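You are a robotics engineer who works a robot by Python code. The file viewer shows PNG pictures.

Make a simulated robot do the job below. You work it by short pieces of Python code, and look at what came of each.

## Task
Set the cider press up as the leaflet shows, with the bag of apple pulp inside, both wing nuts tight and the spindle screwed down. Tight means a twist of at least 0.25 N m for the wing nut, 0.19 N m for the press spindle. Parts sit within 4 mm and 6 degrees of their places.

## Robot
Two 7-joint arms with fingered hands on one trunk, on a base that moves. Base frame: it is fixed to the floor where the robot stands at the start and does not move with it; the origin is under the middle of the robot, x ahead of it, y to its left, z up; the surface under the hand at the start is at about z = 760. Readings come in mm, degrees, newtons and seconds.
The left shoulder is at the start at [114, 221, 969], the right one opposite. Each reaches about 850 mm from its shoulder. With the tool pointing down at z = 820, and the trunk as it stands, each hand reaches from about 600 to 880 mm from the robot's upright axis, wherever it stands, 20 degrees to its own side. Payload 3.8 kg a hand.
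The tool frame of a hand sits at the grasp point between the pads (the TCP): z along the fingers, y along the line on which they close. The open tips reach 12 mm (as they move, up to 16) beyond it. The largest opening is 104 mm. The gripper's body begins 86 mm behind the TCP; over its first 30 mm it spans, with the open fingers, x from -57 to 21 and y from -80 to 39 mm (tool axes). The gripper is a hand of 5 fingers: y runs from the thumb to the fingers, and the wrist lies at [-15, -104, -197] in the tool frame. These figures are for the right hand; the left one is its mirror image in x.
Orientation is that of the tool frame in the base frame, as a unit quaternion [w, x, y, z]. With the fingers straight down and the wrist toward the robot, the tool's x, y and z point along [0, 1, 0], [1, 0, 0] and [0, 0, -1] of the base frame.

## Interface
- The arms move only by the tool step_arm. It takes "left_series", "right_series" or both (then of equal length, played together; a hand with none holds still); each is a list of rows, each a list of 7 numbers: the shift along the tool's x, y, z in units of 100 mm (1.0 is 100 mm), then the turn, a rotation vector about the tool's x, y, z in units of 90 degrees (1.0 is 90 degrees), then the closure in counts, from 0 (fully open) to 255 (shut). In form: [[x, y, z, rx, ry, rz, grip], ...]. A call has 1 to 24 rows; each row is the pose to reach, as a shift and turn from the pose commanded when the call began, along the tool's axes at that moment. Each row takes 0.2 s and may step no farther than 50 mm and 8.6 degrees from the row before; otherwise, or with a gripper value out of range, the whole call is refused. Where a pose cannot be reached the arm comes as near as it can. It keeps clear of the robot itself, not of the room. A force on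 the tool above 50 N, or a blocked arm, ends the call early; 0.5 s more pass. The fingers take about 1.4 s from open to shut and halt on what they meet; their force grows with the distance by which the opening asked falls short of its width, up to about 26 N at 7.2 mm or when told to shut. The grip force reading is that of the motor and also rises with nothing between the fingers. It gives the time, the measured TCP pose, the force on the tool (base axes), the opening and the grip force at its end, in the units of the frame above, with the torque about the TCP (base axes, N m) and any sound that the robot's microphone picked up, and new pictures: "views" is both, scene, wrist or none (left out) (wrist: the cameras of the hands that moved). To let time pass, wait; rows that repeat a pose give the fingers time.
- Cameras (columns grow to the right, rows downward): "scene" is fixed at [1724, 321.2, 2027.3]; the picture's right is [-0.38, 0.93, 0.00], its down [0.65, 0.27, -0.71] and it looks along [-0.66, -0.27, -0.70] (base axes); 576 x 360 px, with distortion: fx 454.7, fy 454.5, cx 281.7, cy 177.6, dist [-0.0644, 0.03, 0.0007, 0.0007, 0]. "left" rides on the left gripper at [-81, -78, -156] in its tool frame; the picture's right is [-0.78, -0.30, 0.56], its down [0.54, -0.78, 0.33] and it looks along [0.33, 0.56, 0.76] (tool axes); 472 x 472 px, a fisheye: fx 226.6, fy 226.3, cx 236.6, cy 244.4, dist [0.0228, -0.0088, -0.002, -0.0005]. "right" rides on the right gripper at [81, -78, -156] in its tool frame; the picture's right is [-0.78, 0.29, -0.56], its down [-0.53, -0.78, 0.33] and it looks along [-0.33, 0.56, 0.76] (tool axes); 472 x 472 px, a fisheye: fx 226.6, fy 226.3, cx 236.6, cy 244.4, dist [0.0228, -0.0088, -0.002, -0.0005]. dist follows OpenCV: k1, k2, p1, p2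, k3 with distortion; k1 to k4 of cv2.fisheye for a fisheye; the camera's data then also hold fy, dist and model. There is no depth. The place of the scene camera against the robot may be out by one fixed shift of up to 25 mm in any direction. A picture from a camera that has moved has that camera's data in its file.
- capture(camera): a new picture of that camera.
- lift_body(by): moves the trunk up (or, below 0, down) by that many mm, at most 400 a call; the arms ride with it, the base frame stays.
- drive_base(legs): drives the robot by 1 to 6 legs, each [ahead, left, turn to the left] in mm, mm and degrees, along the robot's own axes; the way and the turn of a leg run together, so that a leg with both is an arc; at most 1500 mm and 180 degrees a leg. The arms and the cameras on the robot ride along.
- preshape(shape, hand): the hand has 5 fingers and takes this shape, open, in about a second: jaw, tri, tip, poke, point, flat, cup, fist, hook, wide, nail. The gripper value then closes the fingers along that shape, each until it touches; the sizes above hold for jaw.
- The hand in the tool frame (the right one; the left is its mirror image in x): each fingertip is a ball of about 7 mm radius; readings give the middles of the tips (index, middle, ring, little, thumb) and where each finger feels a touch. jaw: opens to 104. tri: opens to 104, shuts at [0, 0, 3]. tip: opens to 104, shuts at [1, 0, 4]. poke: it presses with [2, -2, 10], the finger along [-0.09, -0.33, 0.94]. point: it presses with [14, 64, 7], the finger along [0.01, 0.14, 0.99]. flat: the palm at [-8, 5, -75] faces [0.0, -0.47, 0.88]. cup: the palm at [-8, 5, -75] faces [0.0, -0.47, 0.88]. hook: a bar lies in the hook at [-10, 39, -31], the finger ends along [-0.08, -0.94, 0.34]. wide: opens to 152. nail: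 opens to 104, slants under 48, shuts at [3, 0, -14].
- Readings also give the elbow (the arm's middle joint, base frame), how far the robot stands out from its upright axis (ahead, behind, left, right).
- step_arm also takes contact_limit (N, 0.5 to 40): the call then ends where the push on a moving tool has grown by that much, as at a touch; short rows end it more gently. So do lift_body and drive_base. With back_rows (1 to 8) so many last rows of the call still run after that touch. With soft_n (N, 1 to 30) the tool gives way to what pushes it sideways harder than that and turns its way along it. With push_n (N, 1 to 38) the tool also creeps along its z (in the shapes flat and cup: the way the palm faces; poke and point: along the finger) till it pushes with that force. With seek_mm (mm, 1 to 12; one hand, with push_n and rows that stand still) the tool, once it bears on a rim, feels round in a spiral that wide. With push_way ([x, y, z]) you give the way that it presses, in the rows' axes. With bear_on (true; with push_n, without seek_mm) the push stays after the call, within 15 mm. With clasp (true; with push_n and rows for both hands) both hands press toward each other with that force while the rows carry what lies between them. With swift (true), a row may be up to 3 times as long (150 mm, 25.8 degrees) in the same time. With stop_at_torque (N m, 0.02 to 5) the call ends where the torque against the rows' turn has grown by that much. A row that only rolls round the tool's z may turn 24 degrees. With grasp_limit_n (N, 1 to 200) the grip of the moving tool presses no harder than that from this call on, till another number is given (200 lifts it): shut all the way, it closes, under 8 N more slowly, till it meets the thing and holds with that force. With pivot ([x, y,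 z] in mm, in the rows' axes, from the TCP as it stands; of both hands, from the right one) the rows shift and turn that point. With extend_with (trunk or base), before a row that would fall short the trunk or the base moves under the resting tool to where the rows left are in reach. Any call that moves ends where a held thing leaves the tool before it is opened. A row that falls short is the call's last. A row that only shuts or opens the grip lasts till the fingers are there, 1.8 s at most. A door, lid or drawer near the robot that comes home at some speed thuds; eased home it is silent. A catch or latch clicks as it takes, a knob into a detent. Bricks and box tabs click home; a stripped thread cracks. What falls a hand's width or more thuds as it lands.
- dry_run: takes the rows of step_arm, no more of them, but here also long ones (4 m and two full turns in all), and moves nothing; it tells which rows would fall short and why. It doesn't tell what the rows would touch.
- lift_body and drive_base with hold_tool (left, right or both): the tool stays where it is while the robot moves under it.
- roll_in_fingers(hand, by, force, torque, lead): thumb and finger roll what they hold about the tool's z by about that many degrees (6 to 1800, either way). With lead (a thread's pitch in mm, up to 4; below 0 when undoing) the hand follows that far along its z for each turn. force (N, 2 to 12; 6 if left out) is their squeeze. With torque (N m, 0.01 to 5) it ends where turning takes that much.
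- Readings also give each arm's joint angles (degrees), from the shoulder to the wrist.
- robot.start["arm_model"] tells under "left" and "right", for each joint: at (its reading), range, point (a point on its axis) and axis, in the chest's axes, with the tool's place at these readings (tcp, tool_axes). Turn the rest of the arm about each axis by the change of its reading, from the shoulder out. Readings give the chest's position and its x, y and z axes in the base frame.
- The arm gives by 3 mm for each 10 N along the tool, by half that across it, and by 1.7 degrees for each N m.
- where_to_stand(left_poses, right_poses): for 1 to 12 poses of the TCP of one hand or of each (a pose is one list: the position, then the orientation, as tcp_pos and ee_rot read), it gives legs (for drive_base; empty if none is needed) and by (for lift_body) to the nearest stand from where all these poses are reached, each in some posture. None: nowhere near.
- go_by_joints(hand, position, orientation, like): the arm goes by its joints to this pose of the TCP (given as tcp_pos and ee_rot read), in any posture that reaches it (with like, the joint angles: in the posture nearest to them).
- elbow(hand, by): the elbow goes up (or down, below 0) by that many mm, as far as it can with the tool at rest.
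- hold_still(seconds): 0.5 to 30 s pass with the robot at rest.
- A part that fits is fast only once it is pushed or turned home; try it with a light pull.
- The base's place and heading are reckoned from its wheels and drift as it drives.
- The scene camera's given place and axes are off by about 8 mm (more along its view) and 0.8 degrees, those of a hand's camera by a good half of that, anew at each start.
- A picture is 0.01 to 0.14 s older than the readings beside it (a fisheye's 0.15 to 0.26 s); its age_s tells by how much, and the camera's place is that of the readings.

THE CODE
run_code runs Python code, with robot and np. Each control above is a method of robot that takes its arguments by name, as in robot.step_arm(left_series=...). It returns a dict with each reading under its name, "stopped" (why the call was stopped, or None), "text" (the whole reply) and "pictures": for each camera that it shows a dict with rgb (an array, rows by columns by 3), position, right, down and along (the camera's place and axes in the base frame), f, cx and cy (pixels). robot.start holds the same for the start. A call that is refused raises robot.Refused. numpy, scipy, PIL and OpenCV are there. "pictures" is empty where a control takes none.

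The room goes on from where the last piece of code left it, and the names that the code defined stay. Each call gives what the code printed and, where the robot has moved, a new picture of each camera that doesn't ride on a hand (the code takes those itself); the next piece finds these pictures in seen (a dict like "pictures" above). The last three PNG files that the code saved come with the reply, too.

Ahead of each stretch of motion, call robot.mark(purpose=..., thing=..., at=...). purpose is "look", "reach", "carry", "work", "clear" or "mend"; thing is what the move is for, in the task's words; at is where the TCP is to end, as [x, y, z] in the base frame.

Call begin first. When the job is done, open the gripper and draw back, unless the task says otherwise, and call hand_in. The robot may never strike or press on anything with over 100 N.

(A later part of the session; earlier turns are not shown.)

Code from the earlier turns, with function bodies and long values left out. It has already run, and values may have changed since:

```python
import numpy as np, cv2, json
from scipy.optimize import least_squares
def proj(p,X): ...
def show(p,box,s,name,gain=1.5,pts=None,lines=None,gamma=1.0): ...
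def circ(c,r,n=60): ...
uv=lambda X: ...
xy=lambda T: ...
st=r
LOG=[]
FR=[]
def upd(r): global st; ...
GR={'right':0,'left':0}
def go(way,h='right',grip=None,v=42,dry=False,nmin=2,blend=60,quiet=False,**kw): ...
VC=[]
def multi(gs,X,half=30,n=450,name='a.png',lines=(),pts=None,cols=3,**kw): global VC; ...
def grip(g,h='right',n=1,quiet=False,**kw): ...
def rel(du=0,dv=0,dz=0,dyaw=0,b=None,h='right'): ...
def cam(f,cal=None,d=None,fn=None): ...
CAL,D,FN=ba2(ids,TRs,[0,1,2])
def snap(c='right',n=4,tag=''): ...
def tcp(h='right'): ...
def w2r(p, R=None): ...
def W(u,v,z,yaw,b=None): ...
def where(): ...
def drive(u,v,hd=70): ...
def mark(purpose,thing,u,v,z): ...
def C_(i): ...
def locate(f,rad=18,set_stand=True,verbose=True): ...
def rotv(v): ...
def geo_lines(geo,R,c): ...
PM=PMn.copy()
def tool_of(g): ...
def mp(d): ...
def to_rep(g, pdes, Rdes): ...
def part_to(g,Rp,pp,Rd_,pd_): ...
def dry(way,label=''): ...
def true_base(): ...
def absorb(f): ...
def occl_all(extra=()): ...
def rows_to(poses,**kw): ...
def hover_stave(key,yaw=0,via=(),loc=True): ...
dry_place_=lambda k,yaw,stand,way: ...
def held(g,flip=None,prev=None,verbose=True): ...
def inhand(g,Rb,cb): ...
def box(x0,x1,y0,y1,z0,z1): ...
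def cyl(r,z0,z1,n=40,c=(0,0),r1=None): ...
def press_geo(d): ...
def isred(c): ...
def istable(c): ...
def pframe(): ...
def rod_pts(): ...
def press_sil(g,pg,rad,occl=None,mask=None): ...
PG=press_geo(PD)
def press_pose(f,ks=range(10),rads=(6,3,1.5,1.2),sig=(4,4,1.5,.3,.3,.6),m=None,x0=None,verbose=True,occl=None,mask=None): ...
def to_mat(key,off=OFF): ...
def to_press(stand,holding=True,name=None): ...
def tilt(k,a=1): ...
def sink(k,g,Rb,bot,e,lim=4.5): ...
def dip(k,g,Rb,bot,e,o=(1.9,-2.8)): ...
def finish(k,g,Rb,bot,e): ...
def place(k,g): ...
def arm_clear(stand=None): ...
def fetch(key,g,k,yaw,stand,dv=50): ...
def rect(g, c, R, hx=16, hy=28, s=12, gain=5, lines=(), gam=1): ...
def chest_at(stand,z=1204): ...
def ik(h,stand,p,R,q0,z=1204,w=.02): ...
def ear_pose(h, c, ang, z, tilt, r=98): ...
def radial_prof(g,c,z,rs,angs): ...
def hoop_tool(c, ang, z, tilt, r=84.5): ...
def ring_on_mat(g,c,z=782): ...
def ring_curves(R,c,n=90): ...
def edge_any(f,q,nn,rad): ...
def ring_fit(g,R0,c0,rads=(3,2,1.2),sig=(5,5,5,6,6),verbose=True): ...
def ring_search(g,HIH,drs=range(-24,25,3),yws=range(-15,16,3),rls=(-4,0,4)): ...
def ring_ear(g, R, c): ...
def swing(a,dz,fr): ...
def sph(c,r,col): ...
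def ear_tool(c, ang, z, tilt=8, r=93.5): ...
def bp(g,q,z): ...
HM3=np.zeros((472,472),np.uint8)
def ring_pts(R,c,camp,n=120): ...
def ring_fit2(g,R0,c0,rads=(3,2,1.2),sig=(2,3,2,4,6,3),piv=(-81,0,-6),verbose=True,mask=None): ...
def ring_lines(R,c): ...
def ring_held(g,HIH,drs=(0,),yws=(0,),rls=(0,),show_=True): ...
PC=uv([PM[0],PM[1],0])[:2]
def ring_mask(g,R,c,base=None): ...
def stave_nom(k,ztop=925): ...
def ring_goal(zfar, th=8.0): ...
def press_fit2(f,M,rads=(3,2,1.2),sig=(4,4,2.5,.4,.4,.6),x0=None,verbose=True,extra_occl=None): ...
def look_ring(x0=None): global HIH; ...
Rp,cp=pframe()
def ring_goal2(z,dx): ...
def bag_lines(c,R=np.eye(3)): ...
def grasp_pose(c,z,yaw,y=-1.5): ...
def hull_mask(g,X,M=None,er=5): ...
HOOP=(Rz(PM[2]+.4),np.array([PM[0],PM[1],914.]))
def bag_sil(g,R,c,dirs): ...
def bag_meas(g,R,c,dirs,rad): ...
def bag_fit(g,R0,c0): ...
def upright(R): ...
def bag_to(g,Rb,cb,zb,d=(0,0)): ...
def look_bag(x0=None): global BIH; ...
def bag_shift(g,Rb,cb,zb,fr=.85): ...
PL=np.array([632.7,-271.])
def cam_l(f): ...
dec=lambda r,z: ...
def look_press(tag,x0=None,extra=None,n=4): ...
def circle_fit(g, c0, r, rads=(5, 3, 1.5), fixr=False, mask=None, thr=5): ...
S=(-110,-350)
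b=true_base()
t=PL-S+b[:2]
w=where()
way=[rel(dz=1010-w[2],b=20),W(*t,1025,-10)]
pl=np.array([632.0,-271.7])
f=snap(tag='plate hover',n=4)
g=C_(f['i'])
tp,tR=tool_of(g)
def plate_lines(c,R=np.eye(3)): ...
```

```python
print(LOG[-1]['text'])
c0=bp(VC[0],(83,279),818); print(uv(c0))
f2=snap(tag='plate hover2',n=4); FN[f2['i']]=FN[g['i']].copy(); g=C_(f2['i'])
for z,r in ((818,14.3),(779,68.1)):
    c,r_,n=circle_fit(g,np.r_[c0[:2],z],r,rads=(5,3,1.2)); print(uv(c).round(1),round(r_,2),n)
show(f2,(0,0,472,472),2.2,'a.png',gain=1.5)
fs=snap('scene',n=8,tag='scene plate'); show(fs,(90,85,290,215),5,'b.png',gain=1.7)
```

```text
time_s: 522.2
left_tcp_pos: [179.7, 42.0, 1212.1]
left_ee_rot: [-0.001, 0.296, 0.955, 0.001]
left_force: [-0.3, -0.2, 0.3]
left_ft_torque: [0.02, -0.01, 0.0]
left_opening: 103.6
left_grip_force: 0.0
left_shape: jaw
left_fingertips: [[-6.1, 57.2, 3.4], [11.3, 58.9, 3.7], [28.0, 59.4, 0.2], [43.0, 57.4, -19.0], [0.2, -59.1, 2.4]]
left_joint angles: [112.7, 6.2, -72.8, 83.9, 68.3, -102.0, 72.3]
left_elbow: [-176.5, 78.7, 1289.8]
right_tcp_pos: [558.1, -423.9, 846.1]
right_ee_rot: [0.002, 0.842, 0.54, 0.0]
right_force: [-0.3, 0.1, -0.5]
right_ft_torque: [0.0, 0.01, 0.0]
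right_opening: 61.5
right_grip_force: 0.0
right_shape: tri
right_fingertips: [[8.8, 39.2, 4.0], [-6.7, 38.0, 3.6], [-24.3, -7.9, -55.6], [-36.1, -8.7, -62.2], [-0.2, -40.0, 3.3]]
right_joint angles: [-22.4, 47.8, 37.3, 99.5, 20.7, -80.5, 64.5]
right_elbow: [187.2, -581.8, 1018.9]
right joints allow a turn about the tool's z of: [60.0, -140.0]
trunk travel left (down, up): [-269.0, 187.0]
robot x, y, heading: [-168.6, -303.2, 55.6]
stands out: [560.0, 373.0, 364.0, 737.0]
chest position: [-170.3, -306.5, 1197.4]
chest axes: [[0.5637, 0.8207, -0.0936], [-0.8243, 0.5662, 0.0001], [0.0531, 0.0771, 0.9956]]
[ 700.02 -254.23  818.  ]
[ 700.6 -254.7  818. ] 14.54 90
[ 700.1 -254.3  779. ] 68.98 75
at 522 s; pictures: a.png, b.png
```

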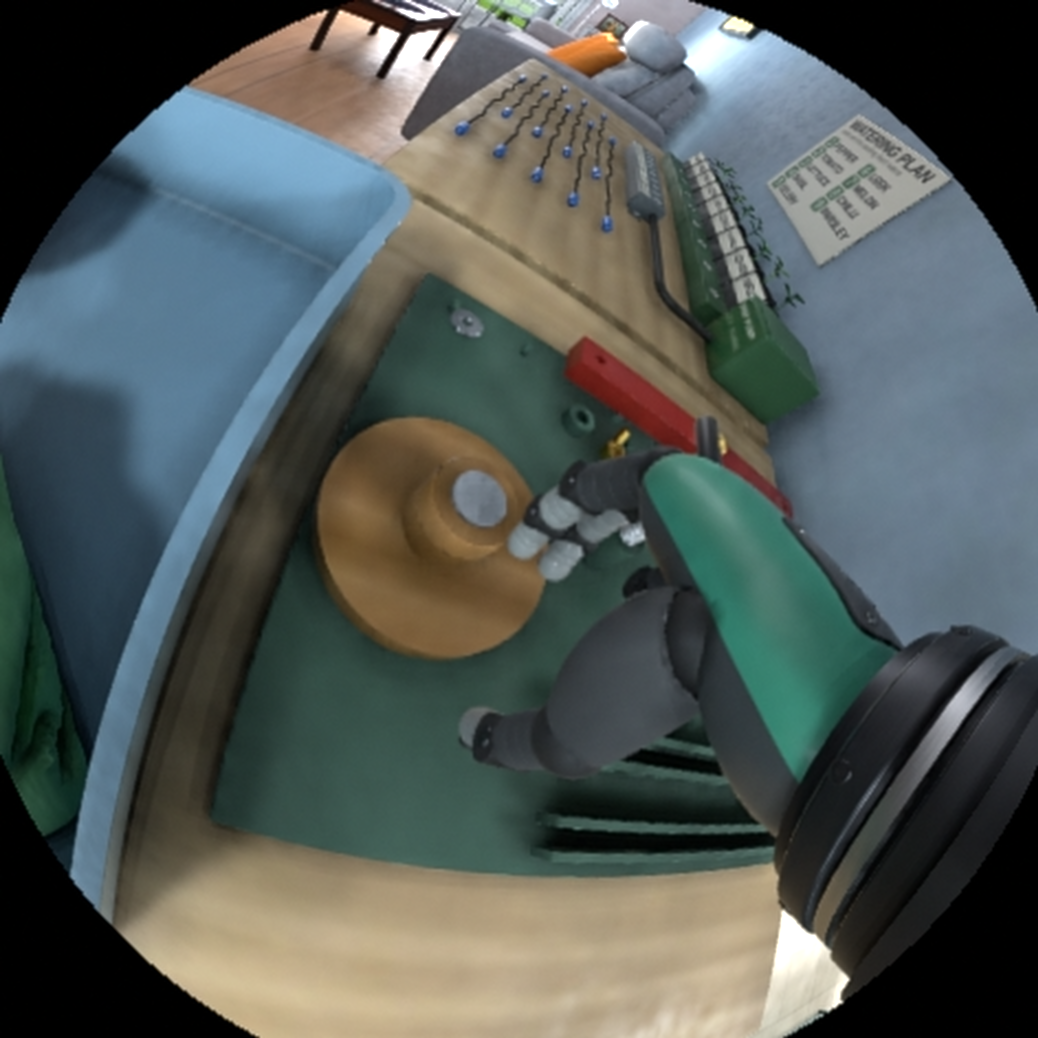

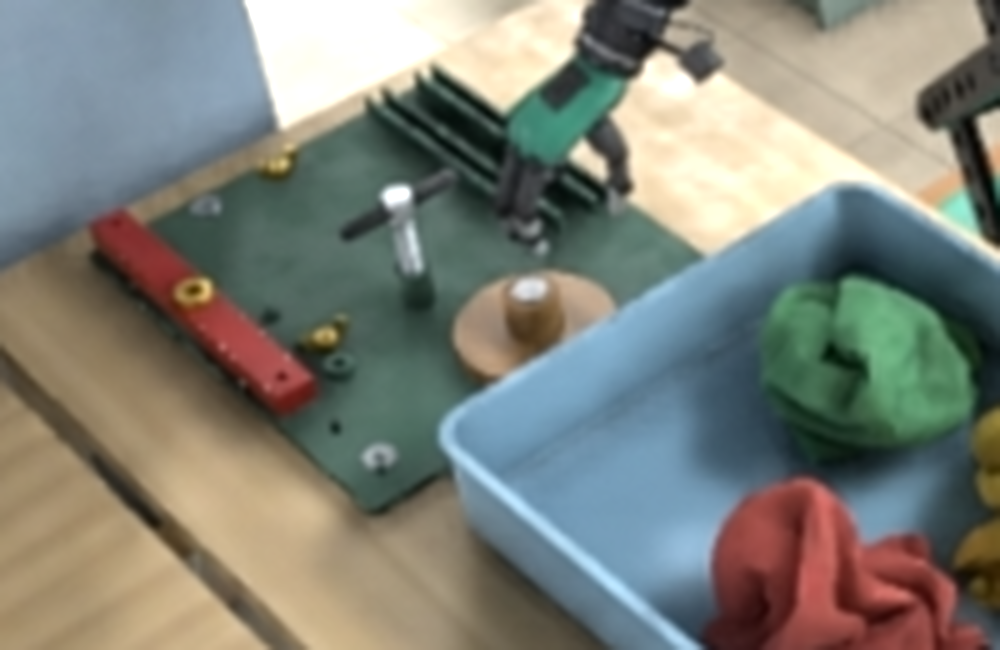

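```python
FN[g['i']][2]-=2.8; g=C_(g['i'])
c,r_,n=circle_fit(g,xy([700,-254,779]),68.1); c2,r2,n=circle_fit(g,xy([700,-254,818]),14.3); print(uv(c),r_,uv(c2),r2); pl=uv((c+c2)/2)[:2]
mark('reach','plate',*pl,808)
go([to_rep(g,*grasp_pose(pl,841,-10,y=-1))],v=22,grip=96,quiet=True)
f=snap(tag='plate hover3',n=3); FN[f['i']]=FN[g['i']].copy(); g=C_(f['i']); tp,tR=tool_of(g)
c,r_,n=circle_fit(g,xy([*pl,779]),68.1); c2,r2,n2=circle_fit(g,xy([*pl,818]),14.3); print(uv(tp),uv(c),r_,n,uv(c2),r2,n2)
assert np.linalg.norm(uv(c)[:2]-pl)<4 and n>50
pl=uv((c+c2)/2)[:2]
go([to_rep(g,*grasp_pose(pl,808,-10,y=-1))],v=14,quiet=True); print(st['right_force'],st.get('right_touch'))
grip(255,grasp_limit_n=14,n=2)
f=snap(tag='plate gripped',n=3); FN[f['i']]=FN[g['i']].copy(); g=C_(f['i']); tp,tR=tool_of(g)
multi([g],xy([*pl,795]),85,900,'a.png',gain=1.6,lines=plate_lines(xy([*pl,818])),pts=[tp+tR@np.array(t) for t in st['right_fingertips']])
```

```text
[ 698.52 -253.38  779.  ] 68.11906647056165 [ 698.62 -253.54  818.  ] 14.31395171892347
[ 701.44 -255.09  840.87] [ 697.28 -254.27  779.  ] 67.84976995331333 67 [ 696.75 -254.73  818.  ] 14.333344447565707 62
[-0.2, -0.2, 0.1] None
t 526.5 stop None | uv [ 741.2 -144.   810.4] yaw -1.6 zaxis [ 0. -0. -1.] F [-0.6, -0.1, 0.1] T [-0.03, -0.02, -0.02] open 39.8 gf 13.8
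   q [-6.9, 55.0, 22.4, 76.7, 22.8, -69.6, 62.8] elbow [ 429. -410. 1034.] base [-168.6, -303.2, 55.6] chestz 1196.5
   >> right_touch: [[6.8, 20.5, 4.1], [-9.5, 19.3, 3.8], -, -, [0.2, -26.3, 3.2]]
   >> right joints allow a turn about the tool's z of: [70.0, -90.0]
   tips [9.2, 24.6, 3.8] [-8.5, 24.5, 4.3] [-0.7, -31.0, 3.1]
at 527 s; pictures: scene, a.png
```

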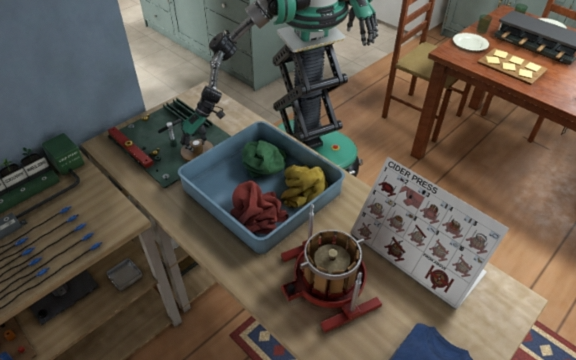

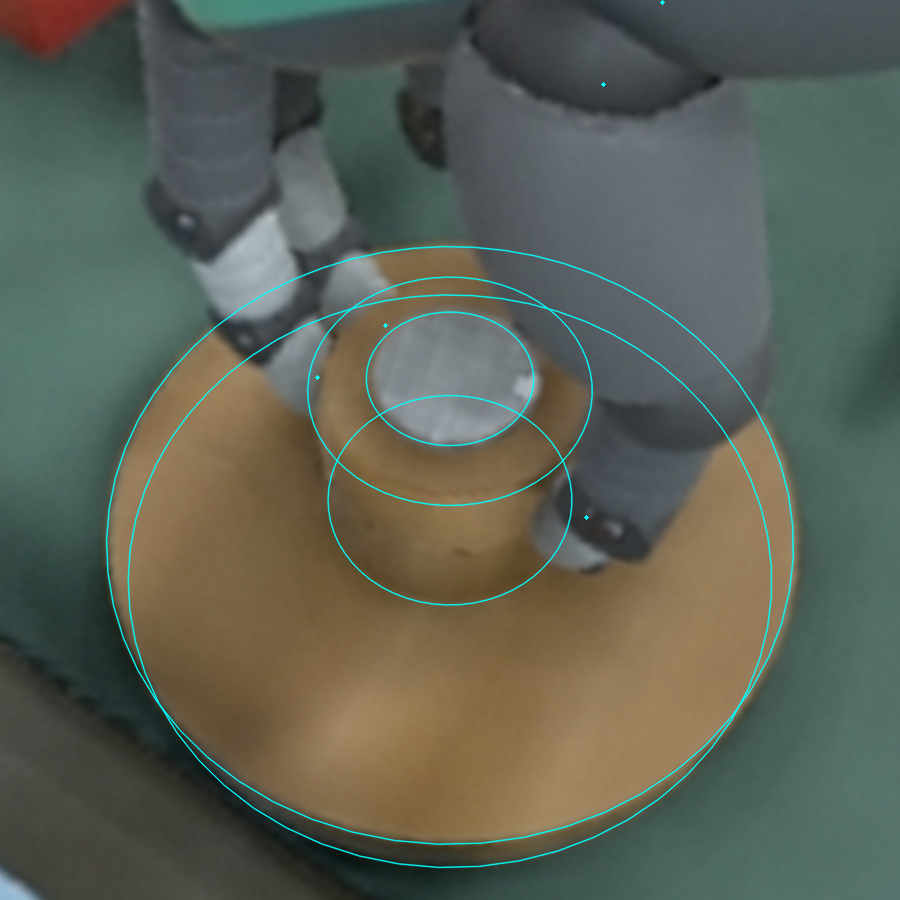

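```python
def circles_fit(g,R0,c0,CS,rads=(4,2,1.2),sig=(2,2,2,4,4),piv=(0,0,-12),mask=None,verbose=True,thr=5):
    # CS: list of (r,z,near_only)
    mask=HM3 if mask is None else mask; x=np.zeros(5); sig=np.array(sig,float); piv=np.array(piv,float); a=np.radians(np.arange(0,360,4)); d=np.c_[np.cos(a),np.sin(a),0*a]; t_=np.cross([0,0,1],d)
    def unp(x): R=R0@rotv([x[3],x[4],0]); return R,c0+R0@(x[:3]+piv)-R@piv
    for rad in rads:
        R,c=unp(x); o=R.T@(g['position']-c); L=[];Tn=[]
        for r,z,near in CS:
            m=(d@o-r>25) if near else np.ones(len(a),bool); L.append(d[m]*r+[0,0,z]); Tn.append(t_[m])
        L=np.vstack(L); Tn=np.vstack(Tn); X=L@R.T+c; q0=proj(g,X); t=proj(g,X+Tn@R.T)-q0; t/=np.linalg.norm(t,axis=1,keepdims=True); nn=np.c_[t[:,1],-t[:,0]]
        q,sc=edge_any(FR[g['i']],q0,nn,rad); qi=np.clip(q0.round().astype(int),0,471); ok=(sc>thr)&(mask[qi[:,1],qi[:,0]]==0); w=np.sqrt(np.minimum(sc[ok],30)/30)
        def fun(x):
            R,c=unp(x); e=((proj(g,L[ok]@R.T+c)-q[ok])*nn[ok]).sum(1)/max(.35,rad/4); return np.r_[w*np.sign(e)*np.sqrt(2*np.log1p(e*e/2)),2*x/sig]
        sol=least_squares(fun,x); x=sol.x
    R,c=unp(x)
    if verbose: print('fit',x.round(2),'n',ok.sum(),'med',round(float(np.median(np.abs(sol.fun[:-5]/w)))*.35,2),'axis',uv(R[:,2]).round(3),'c',uv(c).round(1))
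    return R,c
PCS=[(14.3,0,False),(68.1,-39,False)]
Rq,cq=circles_fit(g,np.eye(3),xy([*pl,818]),PCS); PIH=(tR.T@Rq,tR.T@(cq-tp)); print(PIH[1])
mark('carry','plate',*PC,925)
S=(0,410); b=true_base(); t=PC-S+b[:2]
way=[rel(dz=130,b=35),W(*t,1055,-10)]; dry(way+[W(*t,925,-10)])
go(way,v=34,quiet=True); print(st['stopped'],st['right_force'],st.get('right_touch'),st['right_joint angles']); d,zl=arm_clear(S); assert d>120 and st['right_touch'][4] is not None
drive(*S); f=snap(tag='press plate',n=4); g=cam(f); tp,tR=tool_of(g)
Rq,cq=circles_fit(g,tR@PIH[0],tp+tR@PIH[1],PCS,rads=(6,4,2,1.2)); PIH=(tR.T@Rq,tR.T@(cq-tp))
M=hull_mask(g,np.vstack(plate_lines(cq,Rq)),er=9)
FN[f['i']],_=press_pose(f,ks=[],rads=(18,4,3,1.5,1.2),sig=(25,25,1.5,.2,.2,1.5),occl=occl_all(),mask=M); absorb(f); g=C_(f['i']); print(where(),true_base()); tp,tR=tool_of(g); Rq,cq=tR@PIH[0],tp+tR@PIH[1]
multi([g],np.r_[PM[:2],900],170,1000,'a.png',gain=2,lines=ring_lines(*HOOP)[:2]+geo_lines(PG[1:3],*pframe())+plate_lines(cq,Rq))
```

```text
fit [-0.96 -0.35  0.45  0.39 -0.41] n 89 med 0.1 axis [-0.   -0.01  1.  ] c [ 696.2 -255.3  818.5]
[-1.38 -0.53 -9.55]
 8 every row is in reach
None [-0.8, 0.8, -2.1] [[7.4, 19.1, 3.7], [-7.5, 20.1, 4.8], None, None, [0.0, -25.6, 3.3]] [-2.9, 72.1, 35.5, 91.7, 35.8, -99.9, 59.2]
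elbow [ 490.  285. 1116.] to leaflet 177 lowest over table 1116
t 535.3 stop None | uv [ 695.   644.2 1059. ] yaw -1.1 zaxis [-0.    0.01 -1.  ] F [0.1, -0.4, -1.1] T [-0.01, -0.01, 0.01] open 37.4 gf 14.3
   q [-2.9, 71.4, 36.1, 92.0, 35.6, -99.7, 58.8] elbow [ 459.  360. 1114.] base [119.1, 397.8, 55.9] chestz 1202.6
   >> right_touch: [[7.3, 18.6, 3.5], [-7.3, 20.2, 4.2], -, -, [-1.6, -25.6, 2.3]]
base [-46.52 412.63  79.  ] sid 28
fit [-0.56  0.12 -0.37 -0.96  0.6 ] n 85 med 0.18 axis [-0.  0.  1.] c [ 768.7  530.  1068. ]
frame 187 fn [-12.22  -7.74  -0.46  -0.17  -0.01  -0.25] n 177 0 med 0.1
[ 759.67  520.37 1058.82   -9.84] [-10.69 405.16  70.22]
at 535 s; pictures: scene, a.png
```

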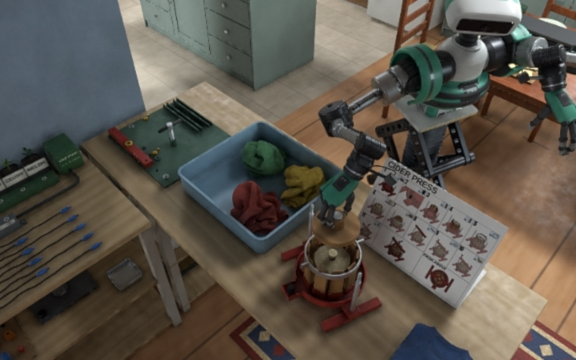

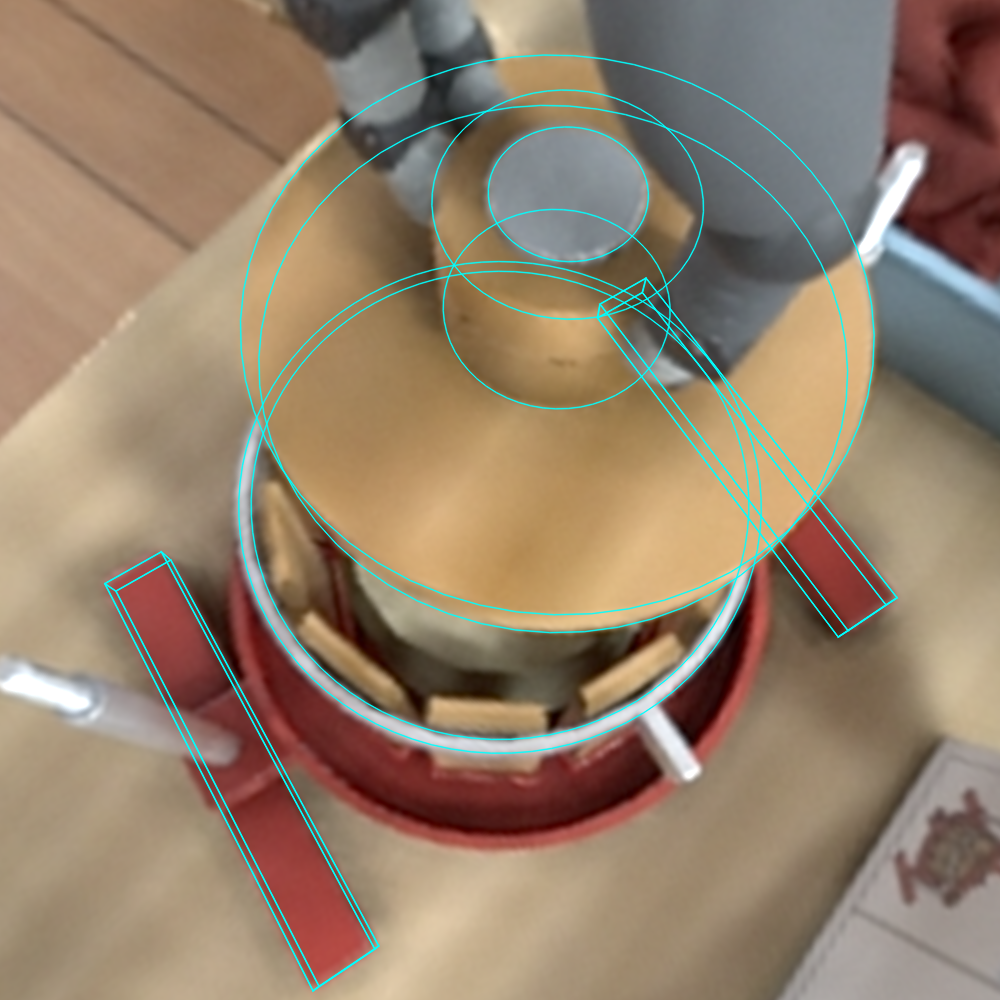

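```python
def plate_to(g,Rq,cq,zb,d=(0,0)): return part_to(g,Rq,cq+Rq@[0,0,-56],upright(Rq),cp+Rp@[d[0],d[1],zb])
go([plate_to(g,Rq,cq,985)+(12,),plate_to(g,Rq,cq,931)],v=22,quiet=True); print(st['stopped'],st['right_force'])
def look_plate(x0=None):
    global PIH
    f=snap(tag='plate over',n=4); g=cam(f); tp,tR=tool_of(g); Rq,cq=circles_fit(g,tR@PIH[0],tp+tR@PIH[1],PCS,rads=(3,2,1.2)); PIH=(tR.T@Rq,tR.T@(cq-tp))
    M0=hull_mask(g,np.vstack(plate_lines(cq,Rq))); FN[f['i']]=press_fit2(f,ring_mask(g,*HOOP,base=M0),rads=(4,3,2,1.2),x0=x0); g=C_(f['i']); tp,tR=tool_of(g); Rq,cq=tR@PIH[0],tp+tR@PIH[1]
    Rh,ch,_=ring_fit2(g,*HOOP,piv=(0,0,0),sig=(3,3,1,.3,.3,2),mask=1-M0,verbose=False)
    print('plate bottom',Rp.T@(cq+Rq@[0,0,-56]-cp),'axis',(Rp.T@Rq[:,2]).round(3),'hoop',Rp.T@(ch-cp))
    multi([g],np.r_[PM[:2],920],125,1000,'a.png',gain=2,lines=ring_lines(Rh,ch)[:2]+geo_lines(PG[1:3],*pframe())+plate_lines(cq,Rq)); return g,Rq,cq,Rp.T@(ch-cp)
g,Rq,cq,hoff=look_plate()
```

```text
None [0.2, -0.2, -1.7]
fit [-0.02  0.01  0.17 -0.32  0.1 ] n 83 med 0.19 axis [-0.    0.01  1.  ] c [767.  527.6 983.9]
frame 188 fn [-0.67 -1.24  2.67 -0.25 -0.26 -0.  ] n 203 14 med 0.1
plate bottom [ -1.03  -0.55 931.22] axis [-0.01  0.01  1.  ] hoop [ -0.07   0.62 914.79]
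at 537 s; pictures: scene, a.png
```

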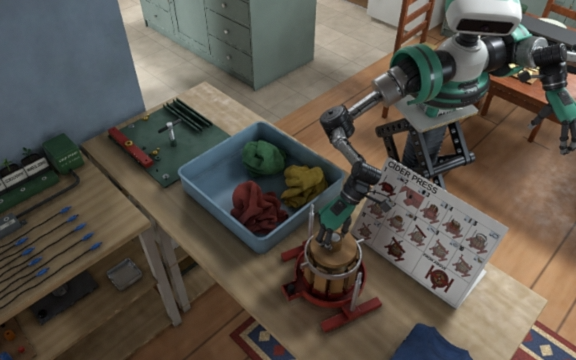

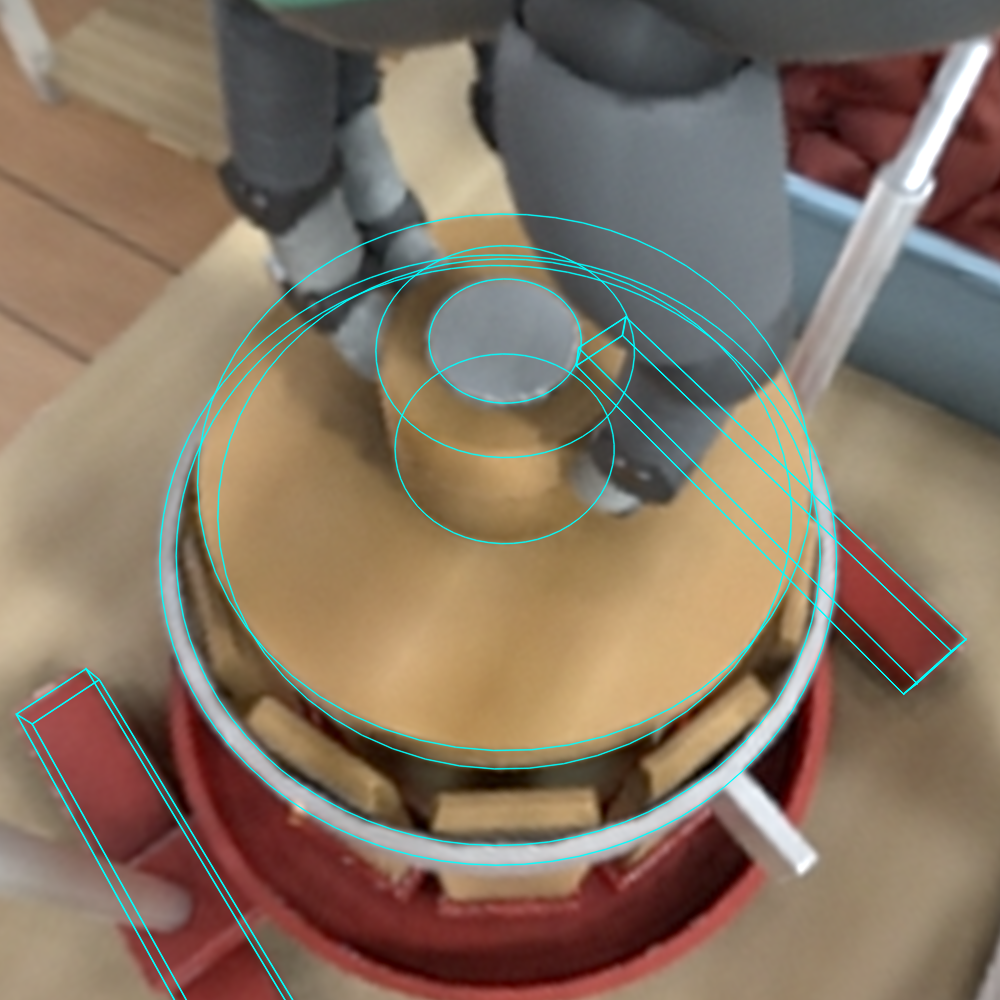

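```python
z0=tcp()[0][2]; zb=(cq+Rq@[0,0,-56])[2]
rows_to([plate_to(g,Rq,cq,z,(0,.5)) for z in (929,922,912,902,893,886,881,877,873)],contact_limit=4)
g,Rq,cq,hoff=look_plate(FN[g['i']]); print(st.get('right_touch'))
```

```text
stopped in row 9 (right hand F [-0.4, -0.2, -1.9] z 929.5 []
fit [ 0.08 -0.28 -0.19 -0.85  0.18] n 82 med 0.14 axis [0.   0.01 1.  ] c [771.5 528.9 938.4]
frame 189 fn [-1.98 -1.3  -0.39 -0.39 -0.16 -0.03] n 228 7 med 0.1
plate bottom [  1.56   0.82 882.8 ] axis [-0.01  0.01  1.  ] hoop [ -0.11   0.56 915.46]
[[6.8, 19.2, 3.4], [-8.5, 20.0, 4.0], None, None, [-1.1, -25.5, 3.5]]
at 541 s; pictures: scene, a.png
```

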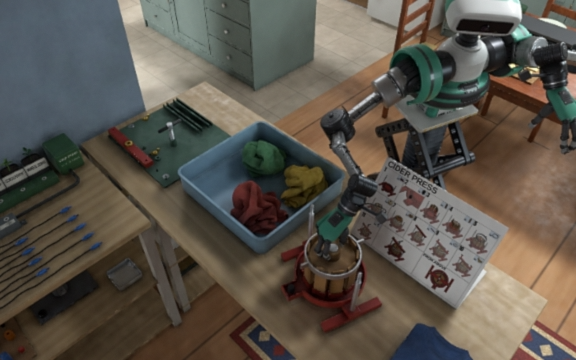

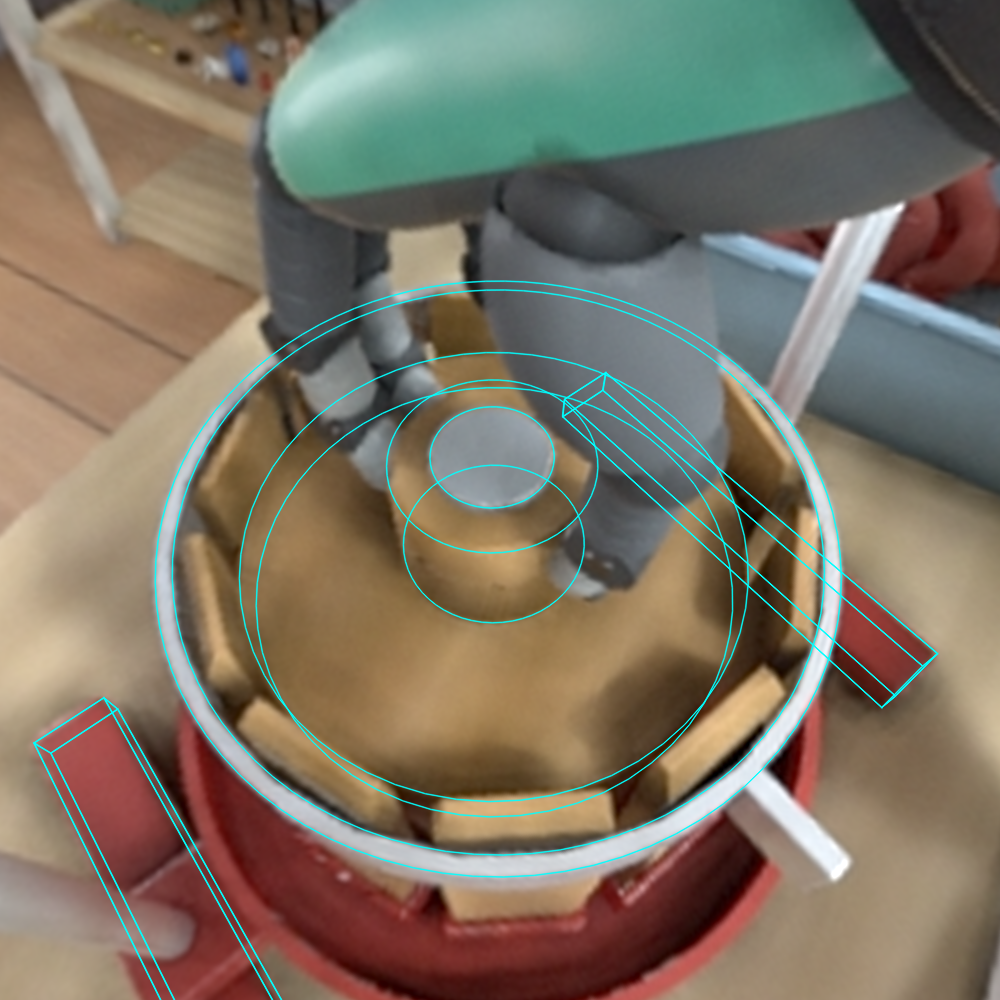

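```python
mark('clear','plate',*PC,1015)
d=w2r(cp+Rp@[-.9,-.5,-1])-w2r(cp); p,R=tcp(); rows_to([(p+d,R)])
grip(108,quiet=True); w=where()
go([rel(dz=1015-w[2])],v=30,quiet=True); print(st['stopped'],st['right_force'])
g=look_press('plate placed',FN[g['i']],extra=np.vstack(plate_lines(np.r_[PM[:2],938])),n=6)
Rq,cq=circles_fit(g,np.eye(3),np.r_[PM[:2],938],PCS,rads=(4,2,1.2)); print(Rp.T@(cq-cp))
multi([g],np.r_[PM[:2],920],170,1000,'a.png',gain=2,lines=plate_lines(cq,Rq)[:1])
BM0=xy([886,-469,790])
multi([C_(i) for i in (145,121,112,120,160,22)],BM0,165,600,'b.png',gain=1.8)
```

```text
None F [0.2, -0.4, -2.0] z 928.7 []
None [1.0, 0.1, 0.2]
frame 190 fn [-0.09 -0.14  0.   -0.4  -0.07  0.07] n 213 1 med 0.1
fit [ 0.17  1.24 -2.08 -0.36 -0.11] n 154 med 0.13 axis [-0.    0.01  1.  ] c [768.5 526.5 935.9]
[ -0.78   1.08 935.92]
at 545 s; pictures: scene, a.png, b.png
```

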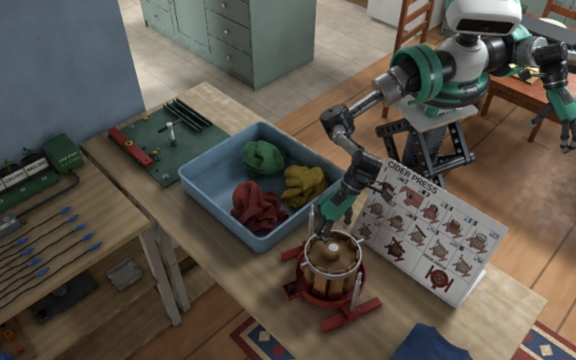

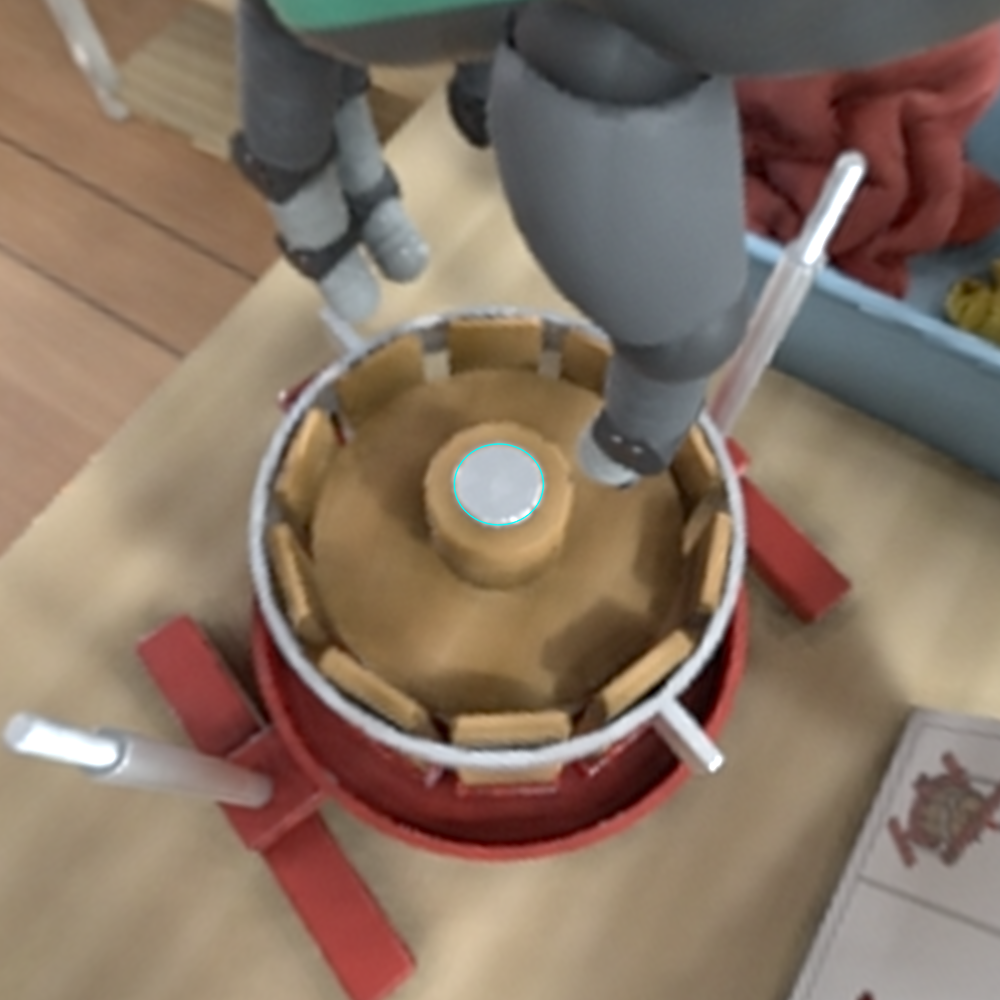

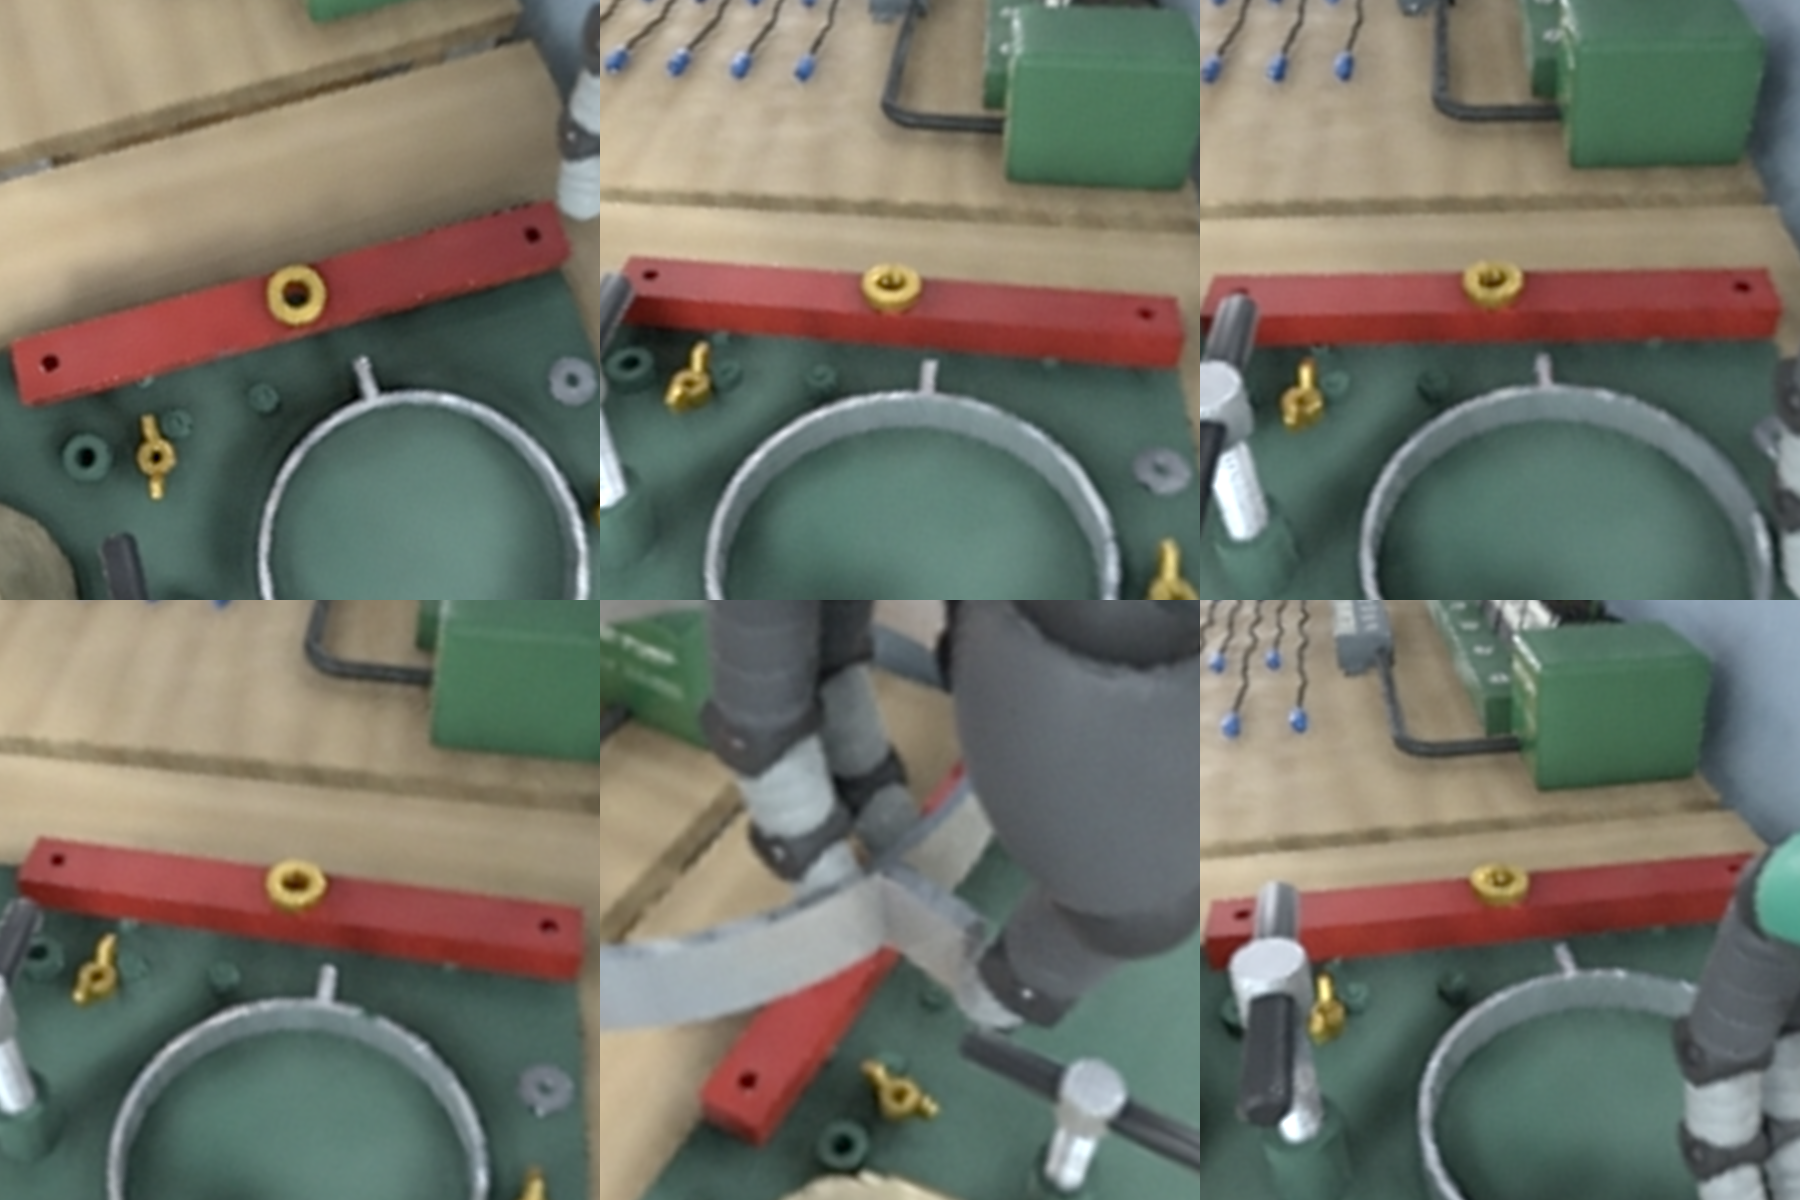

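```python
RL=cp+Rp@[0,137.7,965]; RR=cp+Rp@[0,-137.7,965]
def rod_lines(c,top=984,sh=945):
    c=np.r_[c[:2],0]; return [circ(c+[0,0,top],4,24),circ(c+[0,0,sh],4,24),circ(c+[0,0,sh],6.5,24)]
def best_views(X,n=6,ids=None,minang=.55):
    o=[]
    for x in FR:
        if x['cam']=='right' and x['i'] in FN and (ids is None or x['i'] in ids):
            gg=C_(x['i']); v=X-gg['position']; d=np.linalg.norm(v); q=proj(gg,X)[0]
            if v@gg['along']/d>minang and 5<q.min() and q.max()<466 and HM3[int(q[1]),int(q[0])]==0: o.append((round(d),x['i'],uv(gg['position']).round().tolist()))
    return sorted(o)[:n]
print(best_views(RL,25,range(110,200))); print(best_views(RR,25,range(110,200)))
multi([C_(i) for i in (144,141,127,190,180,162)],RL,32,500,'a.png',gain=1.4,lines=rod_lines(RL))
multi([C_(i) for i in (172,190,188,171,178,131)],RR,32,500,'b.png',gain=1.4,lines=rod_lines(RR))
print(best_views(xy([888.4,-331.7,796]),8),best_views(xy([883.3,-607.1,796]),8),best_views(xy([886,-469,800]),8))
```

```text
[(109, 117, [771.0, 638.0, 1064.0]), (111, 116, [774.0, 638.0, 1067.0]), (114, 115, [771.0, 640.0, 1069.0]), (140, 179, [712.0, 616.0, 1053.0]), (141, 127, [731.0, 596.0, 1063.0]), (144, 173, [699.0, 622.0, 1045.0]), (158, 125, [695.0, 612.0, 1060.0]), (164, 189, [711.0, 618.0, 1087.0]), (167, 178, [716.0, 616.0, 1094.0]), (169, 124, [695.0, 603.0, 1073.0]), (171, 172, [701.0, 622.0, 1088.0]), (180, 144, [689.0, 566.0, 1058.0]), (203, 188, [708.0, 620.0, 1134.0]), (207, 135, [669.0, 551.0, 1071.0]), (207, 138, [670.0, 551.0, 1070.0]), (207, 139, [670.0, 551.0, 1070.0]), (210, 133, [667.0, 547.0, 1068.0]), (211, 132, [666.0, 554.0, 1074.0]), (212, 141, [663.0, 548.0, 1067.0]), (218, 136, [654.0, 539.0, 1057.0]), (221, 164, [631.0, 660.0, 1088.0]), (227, 174, [707.0, 616.0,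 1162.0]), (227, 177, [707.0, 616.0, 1162.0]), (228, 142, [640.0, 530.0, 1042.0]), (230, 163, [632.0, 661.0, 1105.0])]
[(282, 188, [708.0, 620.0, 1134.0]), (296, 174, [707.0, 616.0, 1162.0]), (296, 177, [707.0, 616.0, 1162.0]), (305, 190, [709.0, 619.0, 1171.0]), (318, 131, [693.0, 570.0, 1229.0]), (323, 171, [697.0, 625.0, 1190.0]), (332, 187, [699.0, 613.0, 1215.0]), (342, 123, [745.0, 609.0, 1230.0]), (353, 114, [777.0, 624.0, 1228.0]), (383, 170, [698.0, 622.0, 1273.0])]
[(201, 147, [791.0, -424.0, 946.0]), (201, 148, [792.0, -427.0, 945.0]), (226, 146, [795.0, -422.0, 980.0]), (227, 149, [791.0, -425.0, 978.0]), (236, 8, [776.0, -242.0, 984.0]), (242, 5, [776.0, -242.0, 991.0]), (276, 158, [648.0, -337.0, 932.0]), (289, 154, [632.0, -330.0, 929.0])] [(208, 151, [839.0, -469.0, 946.0]), (215, 150, [825.0, -466.0, 947.0]), (383, 158, [648.0, -337.0, 932.0]), (397, 154, [632.0, -330.0, 929.0]), (398, 157, [632.0, -329.0, 930.0]), (400, 153, [629.0, -328.0, 928.0]), (405, 159, [648.0, -336.0, 984.0]), (412, 152, [625.0, -328.0, 957.0])] [(153, 151, [839.0, -469.0, 946.0]), (159, 150, [825.0, -466.0, 947.0]), (178, 148, [792.0, -427.0, 945.0]), (180, 147, [791.0, -424.0, 946.0]), (207, 146, [795.0, -422.0, 980.0]), (207, 149, [791.0, -425.0, 978.0]), (303, 158, [648.0, -337.0, 932.0]), (317, 154, [632.0, -330.0, 929.0])]
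at 545 s; pictures: a.png, b.png
```

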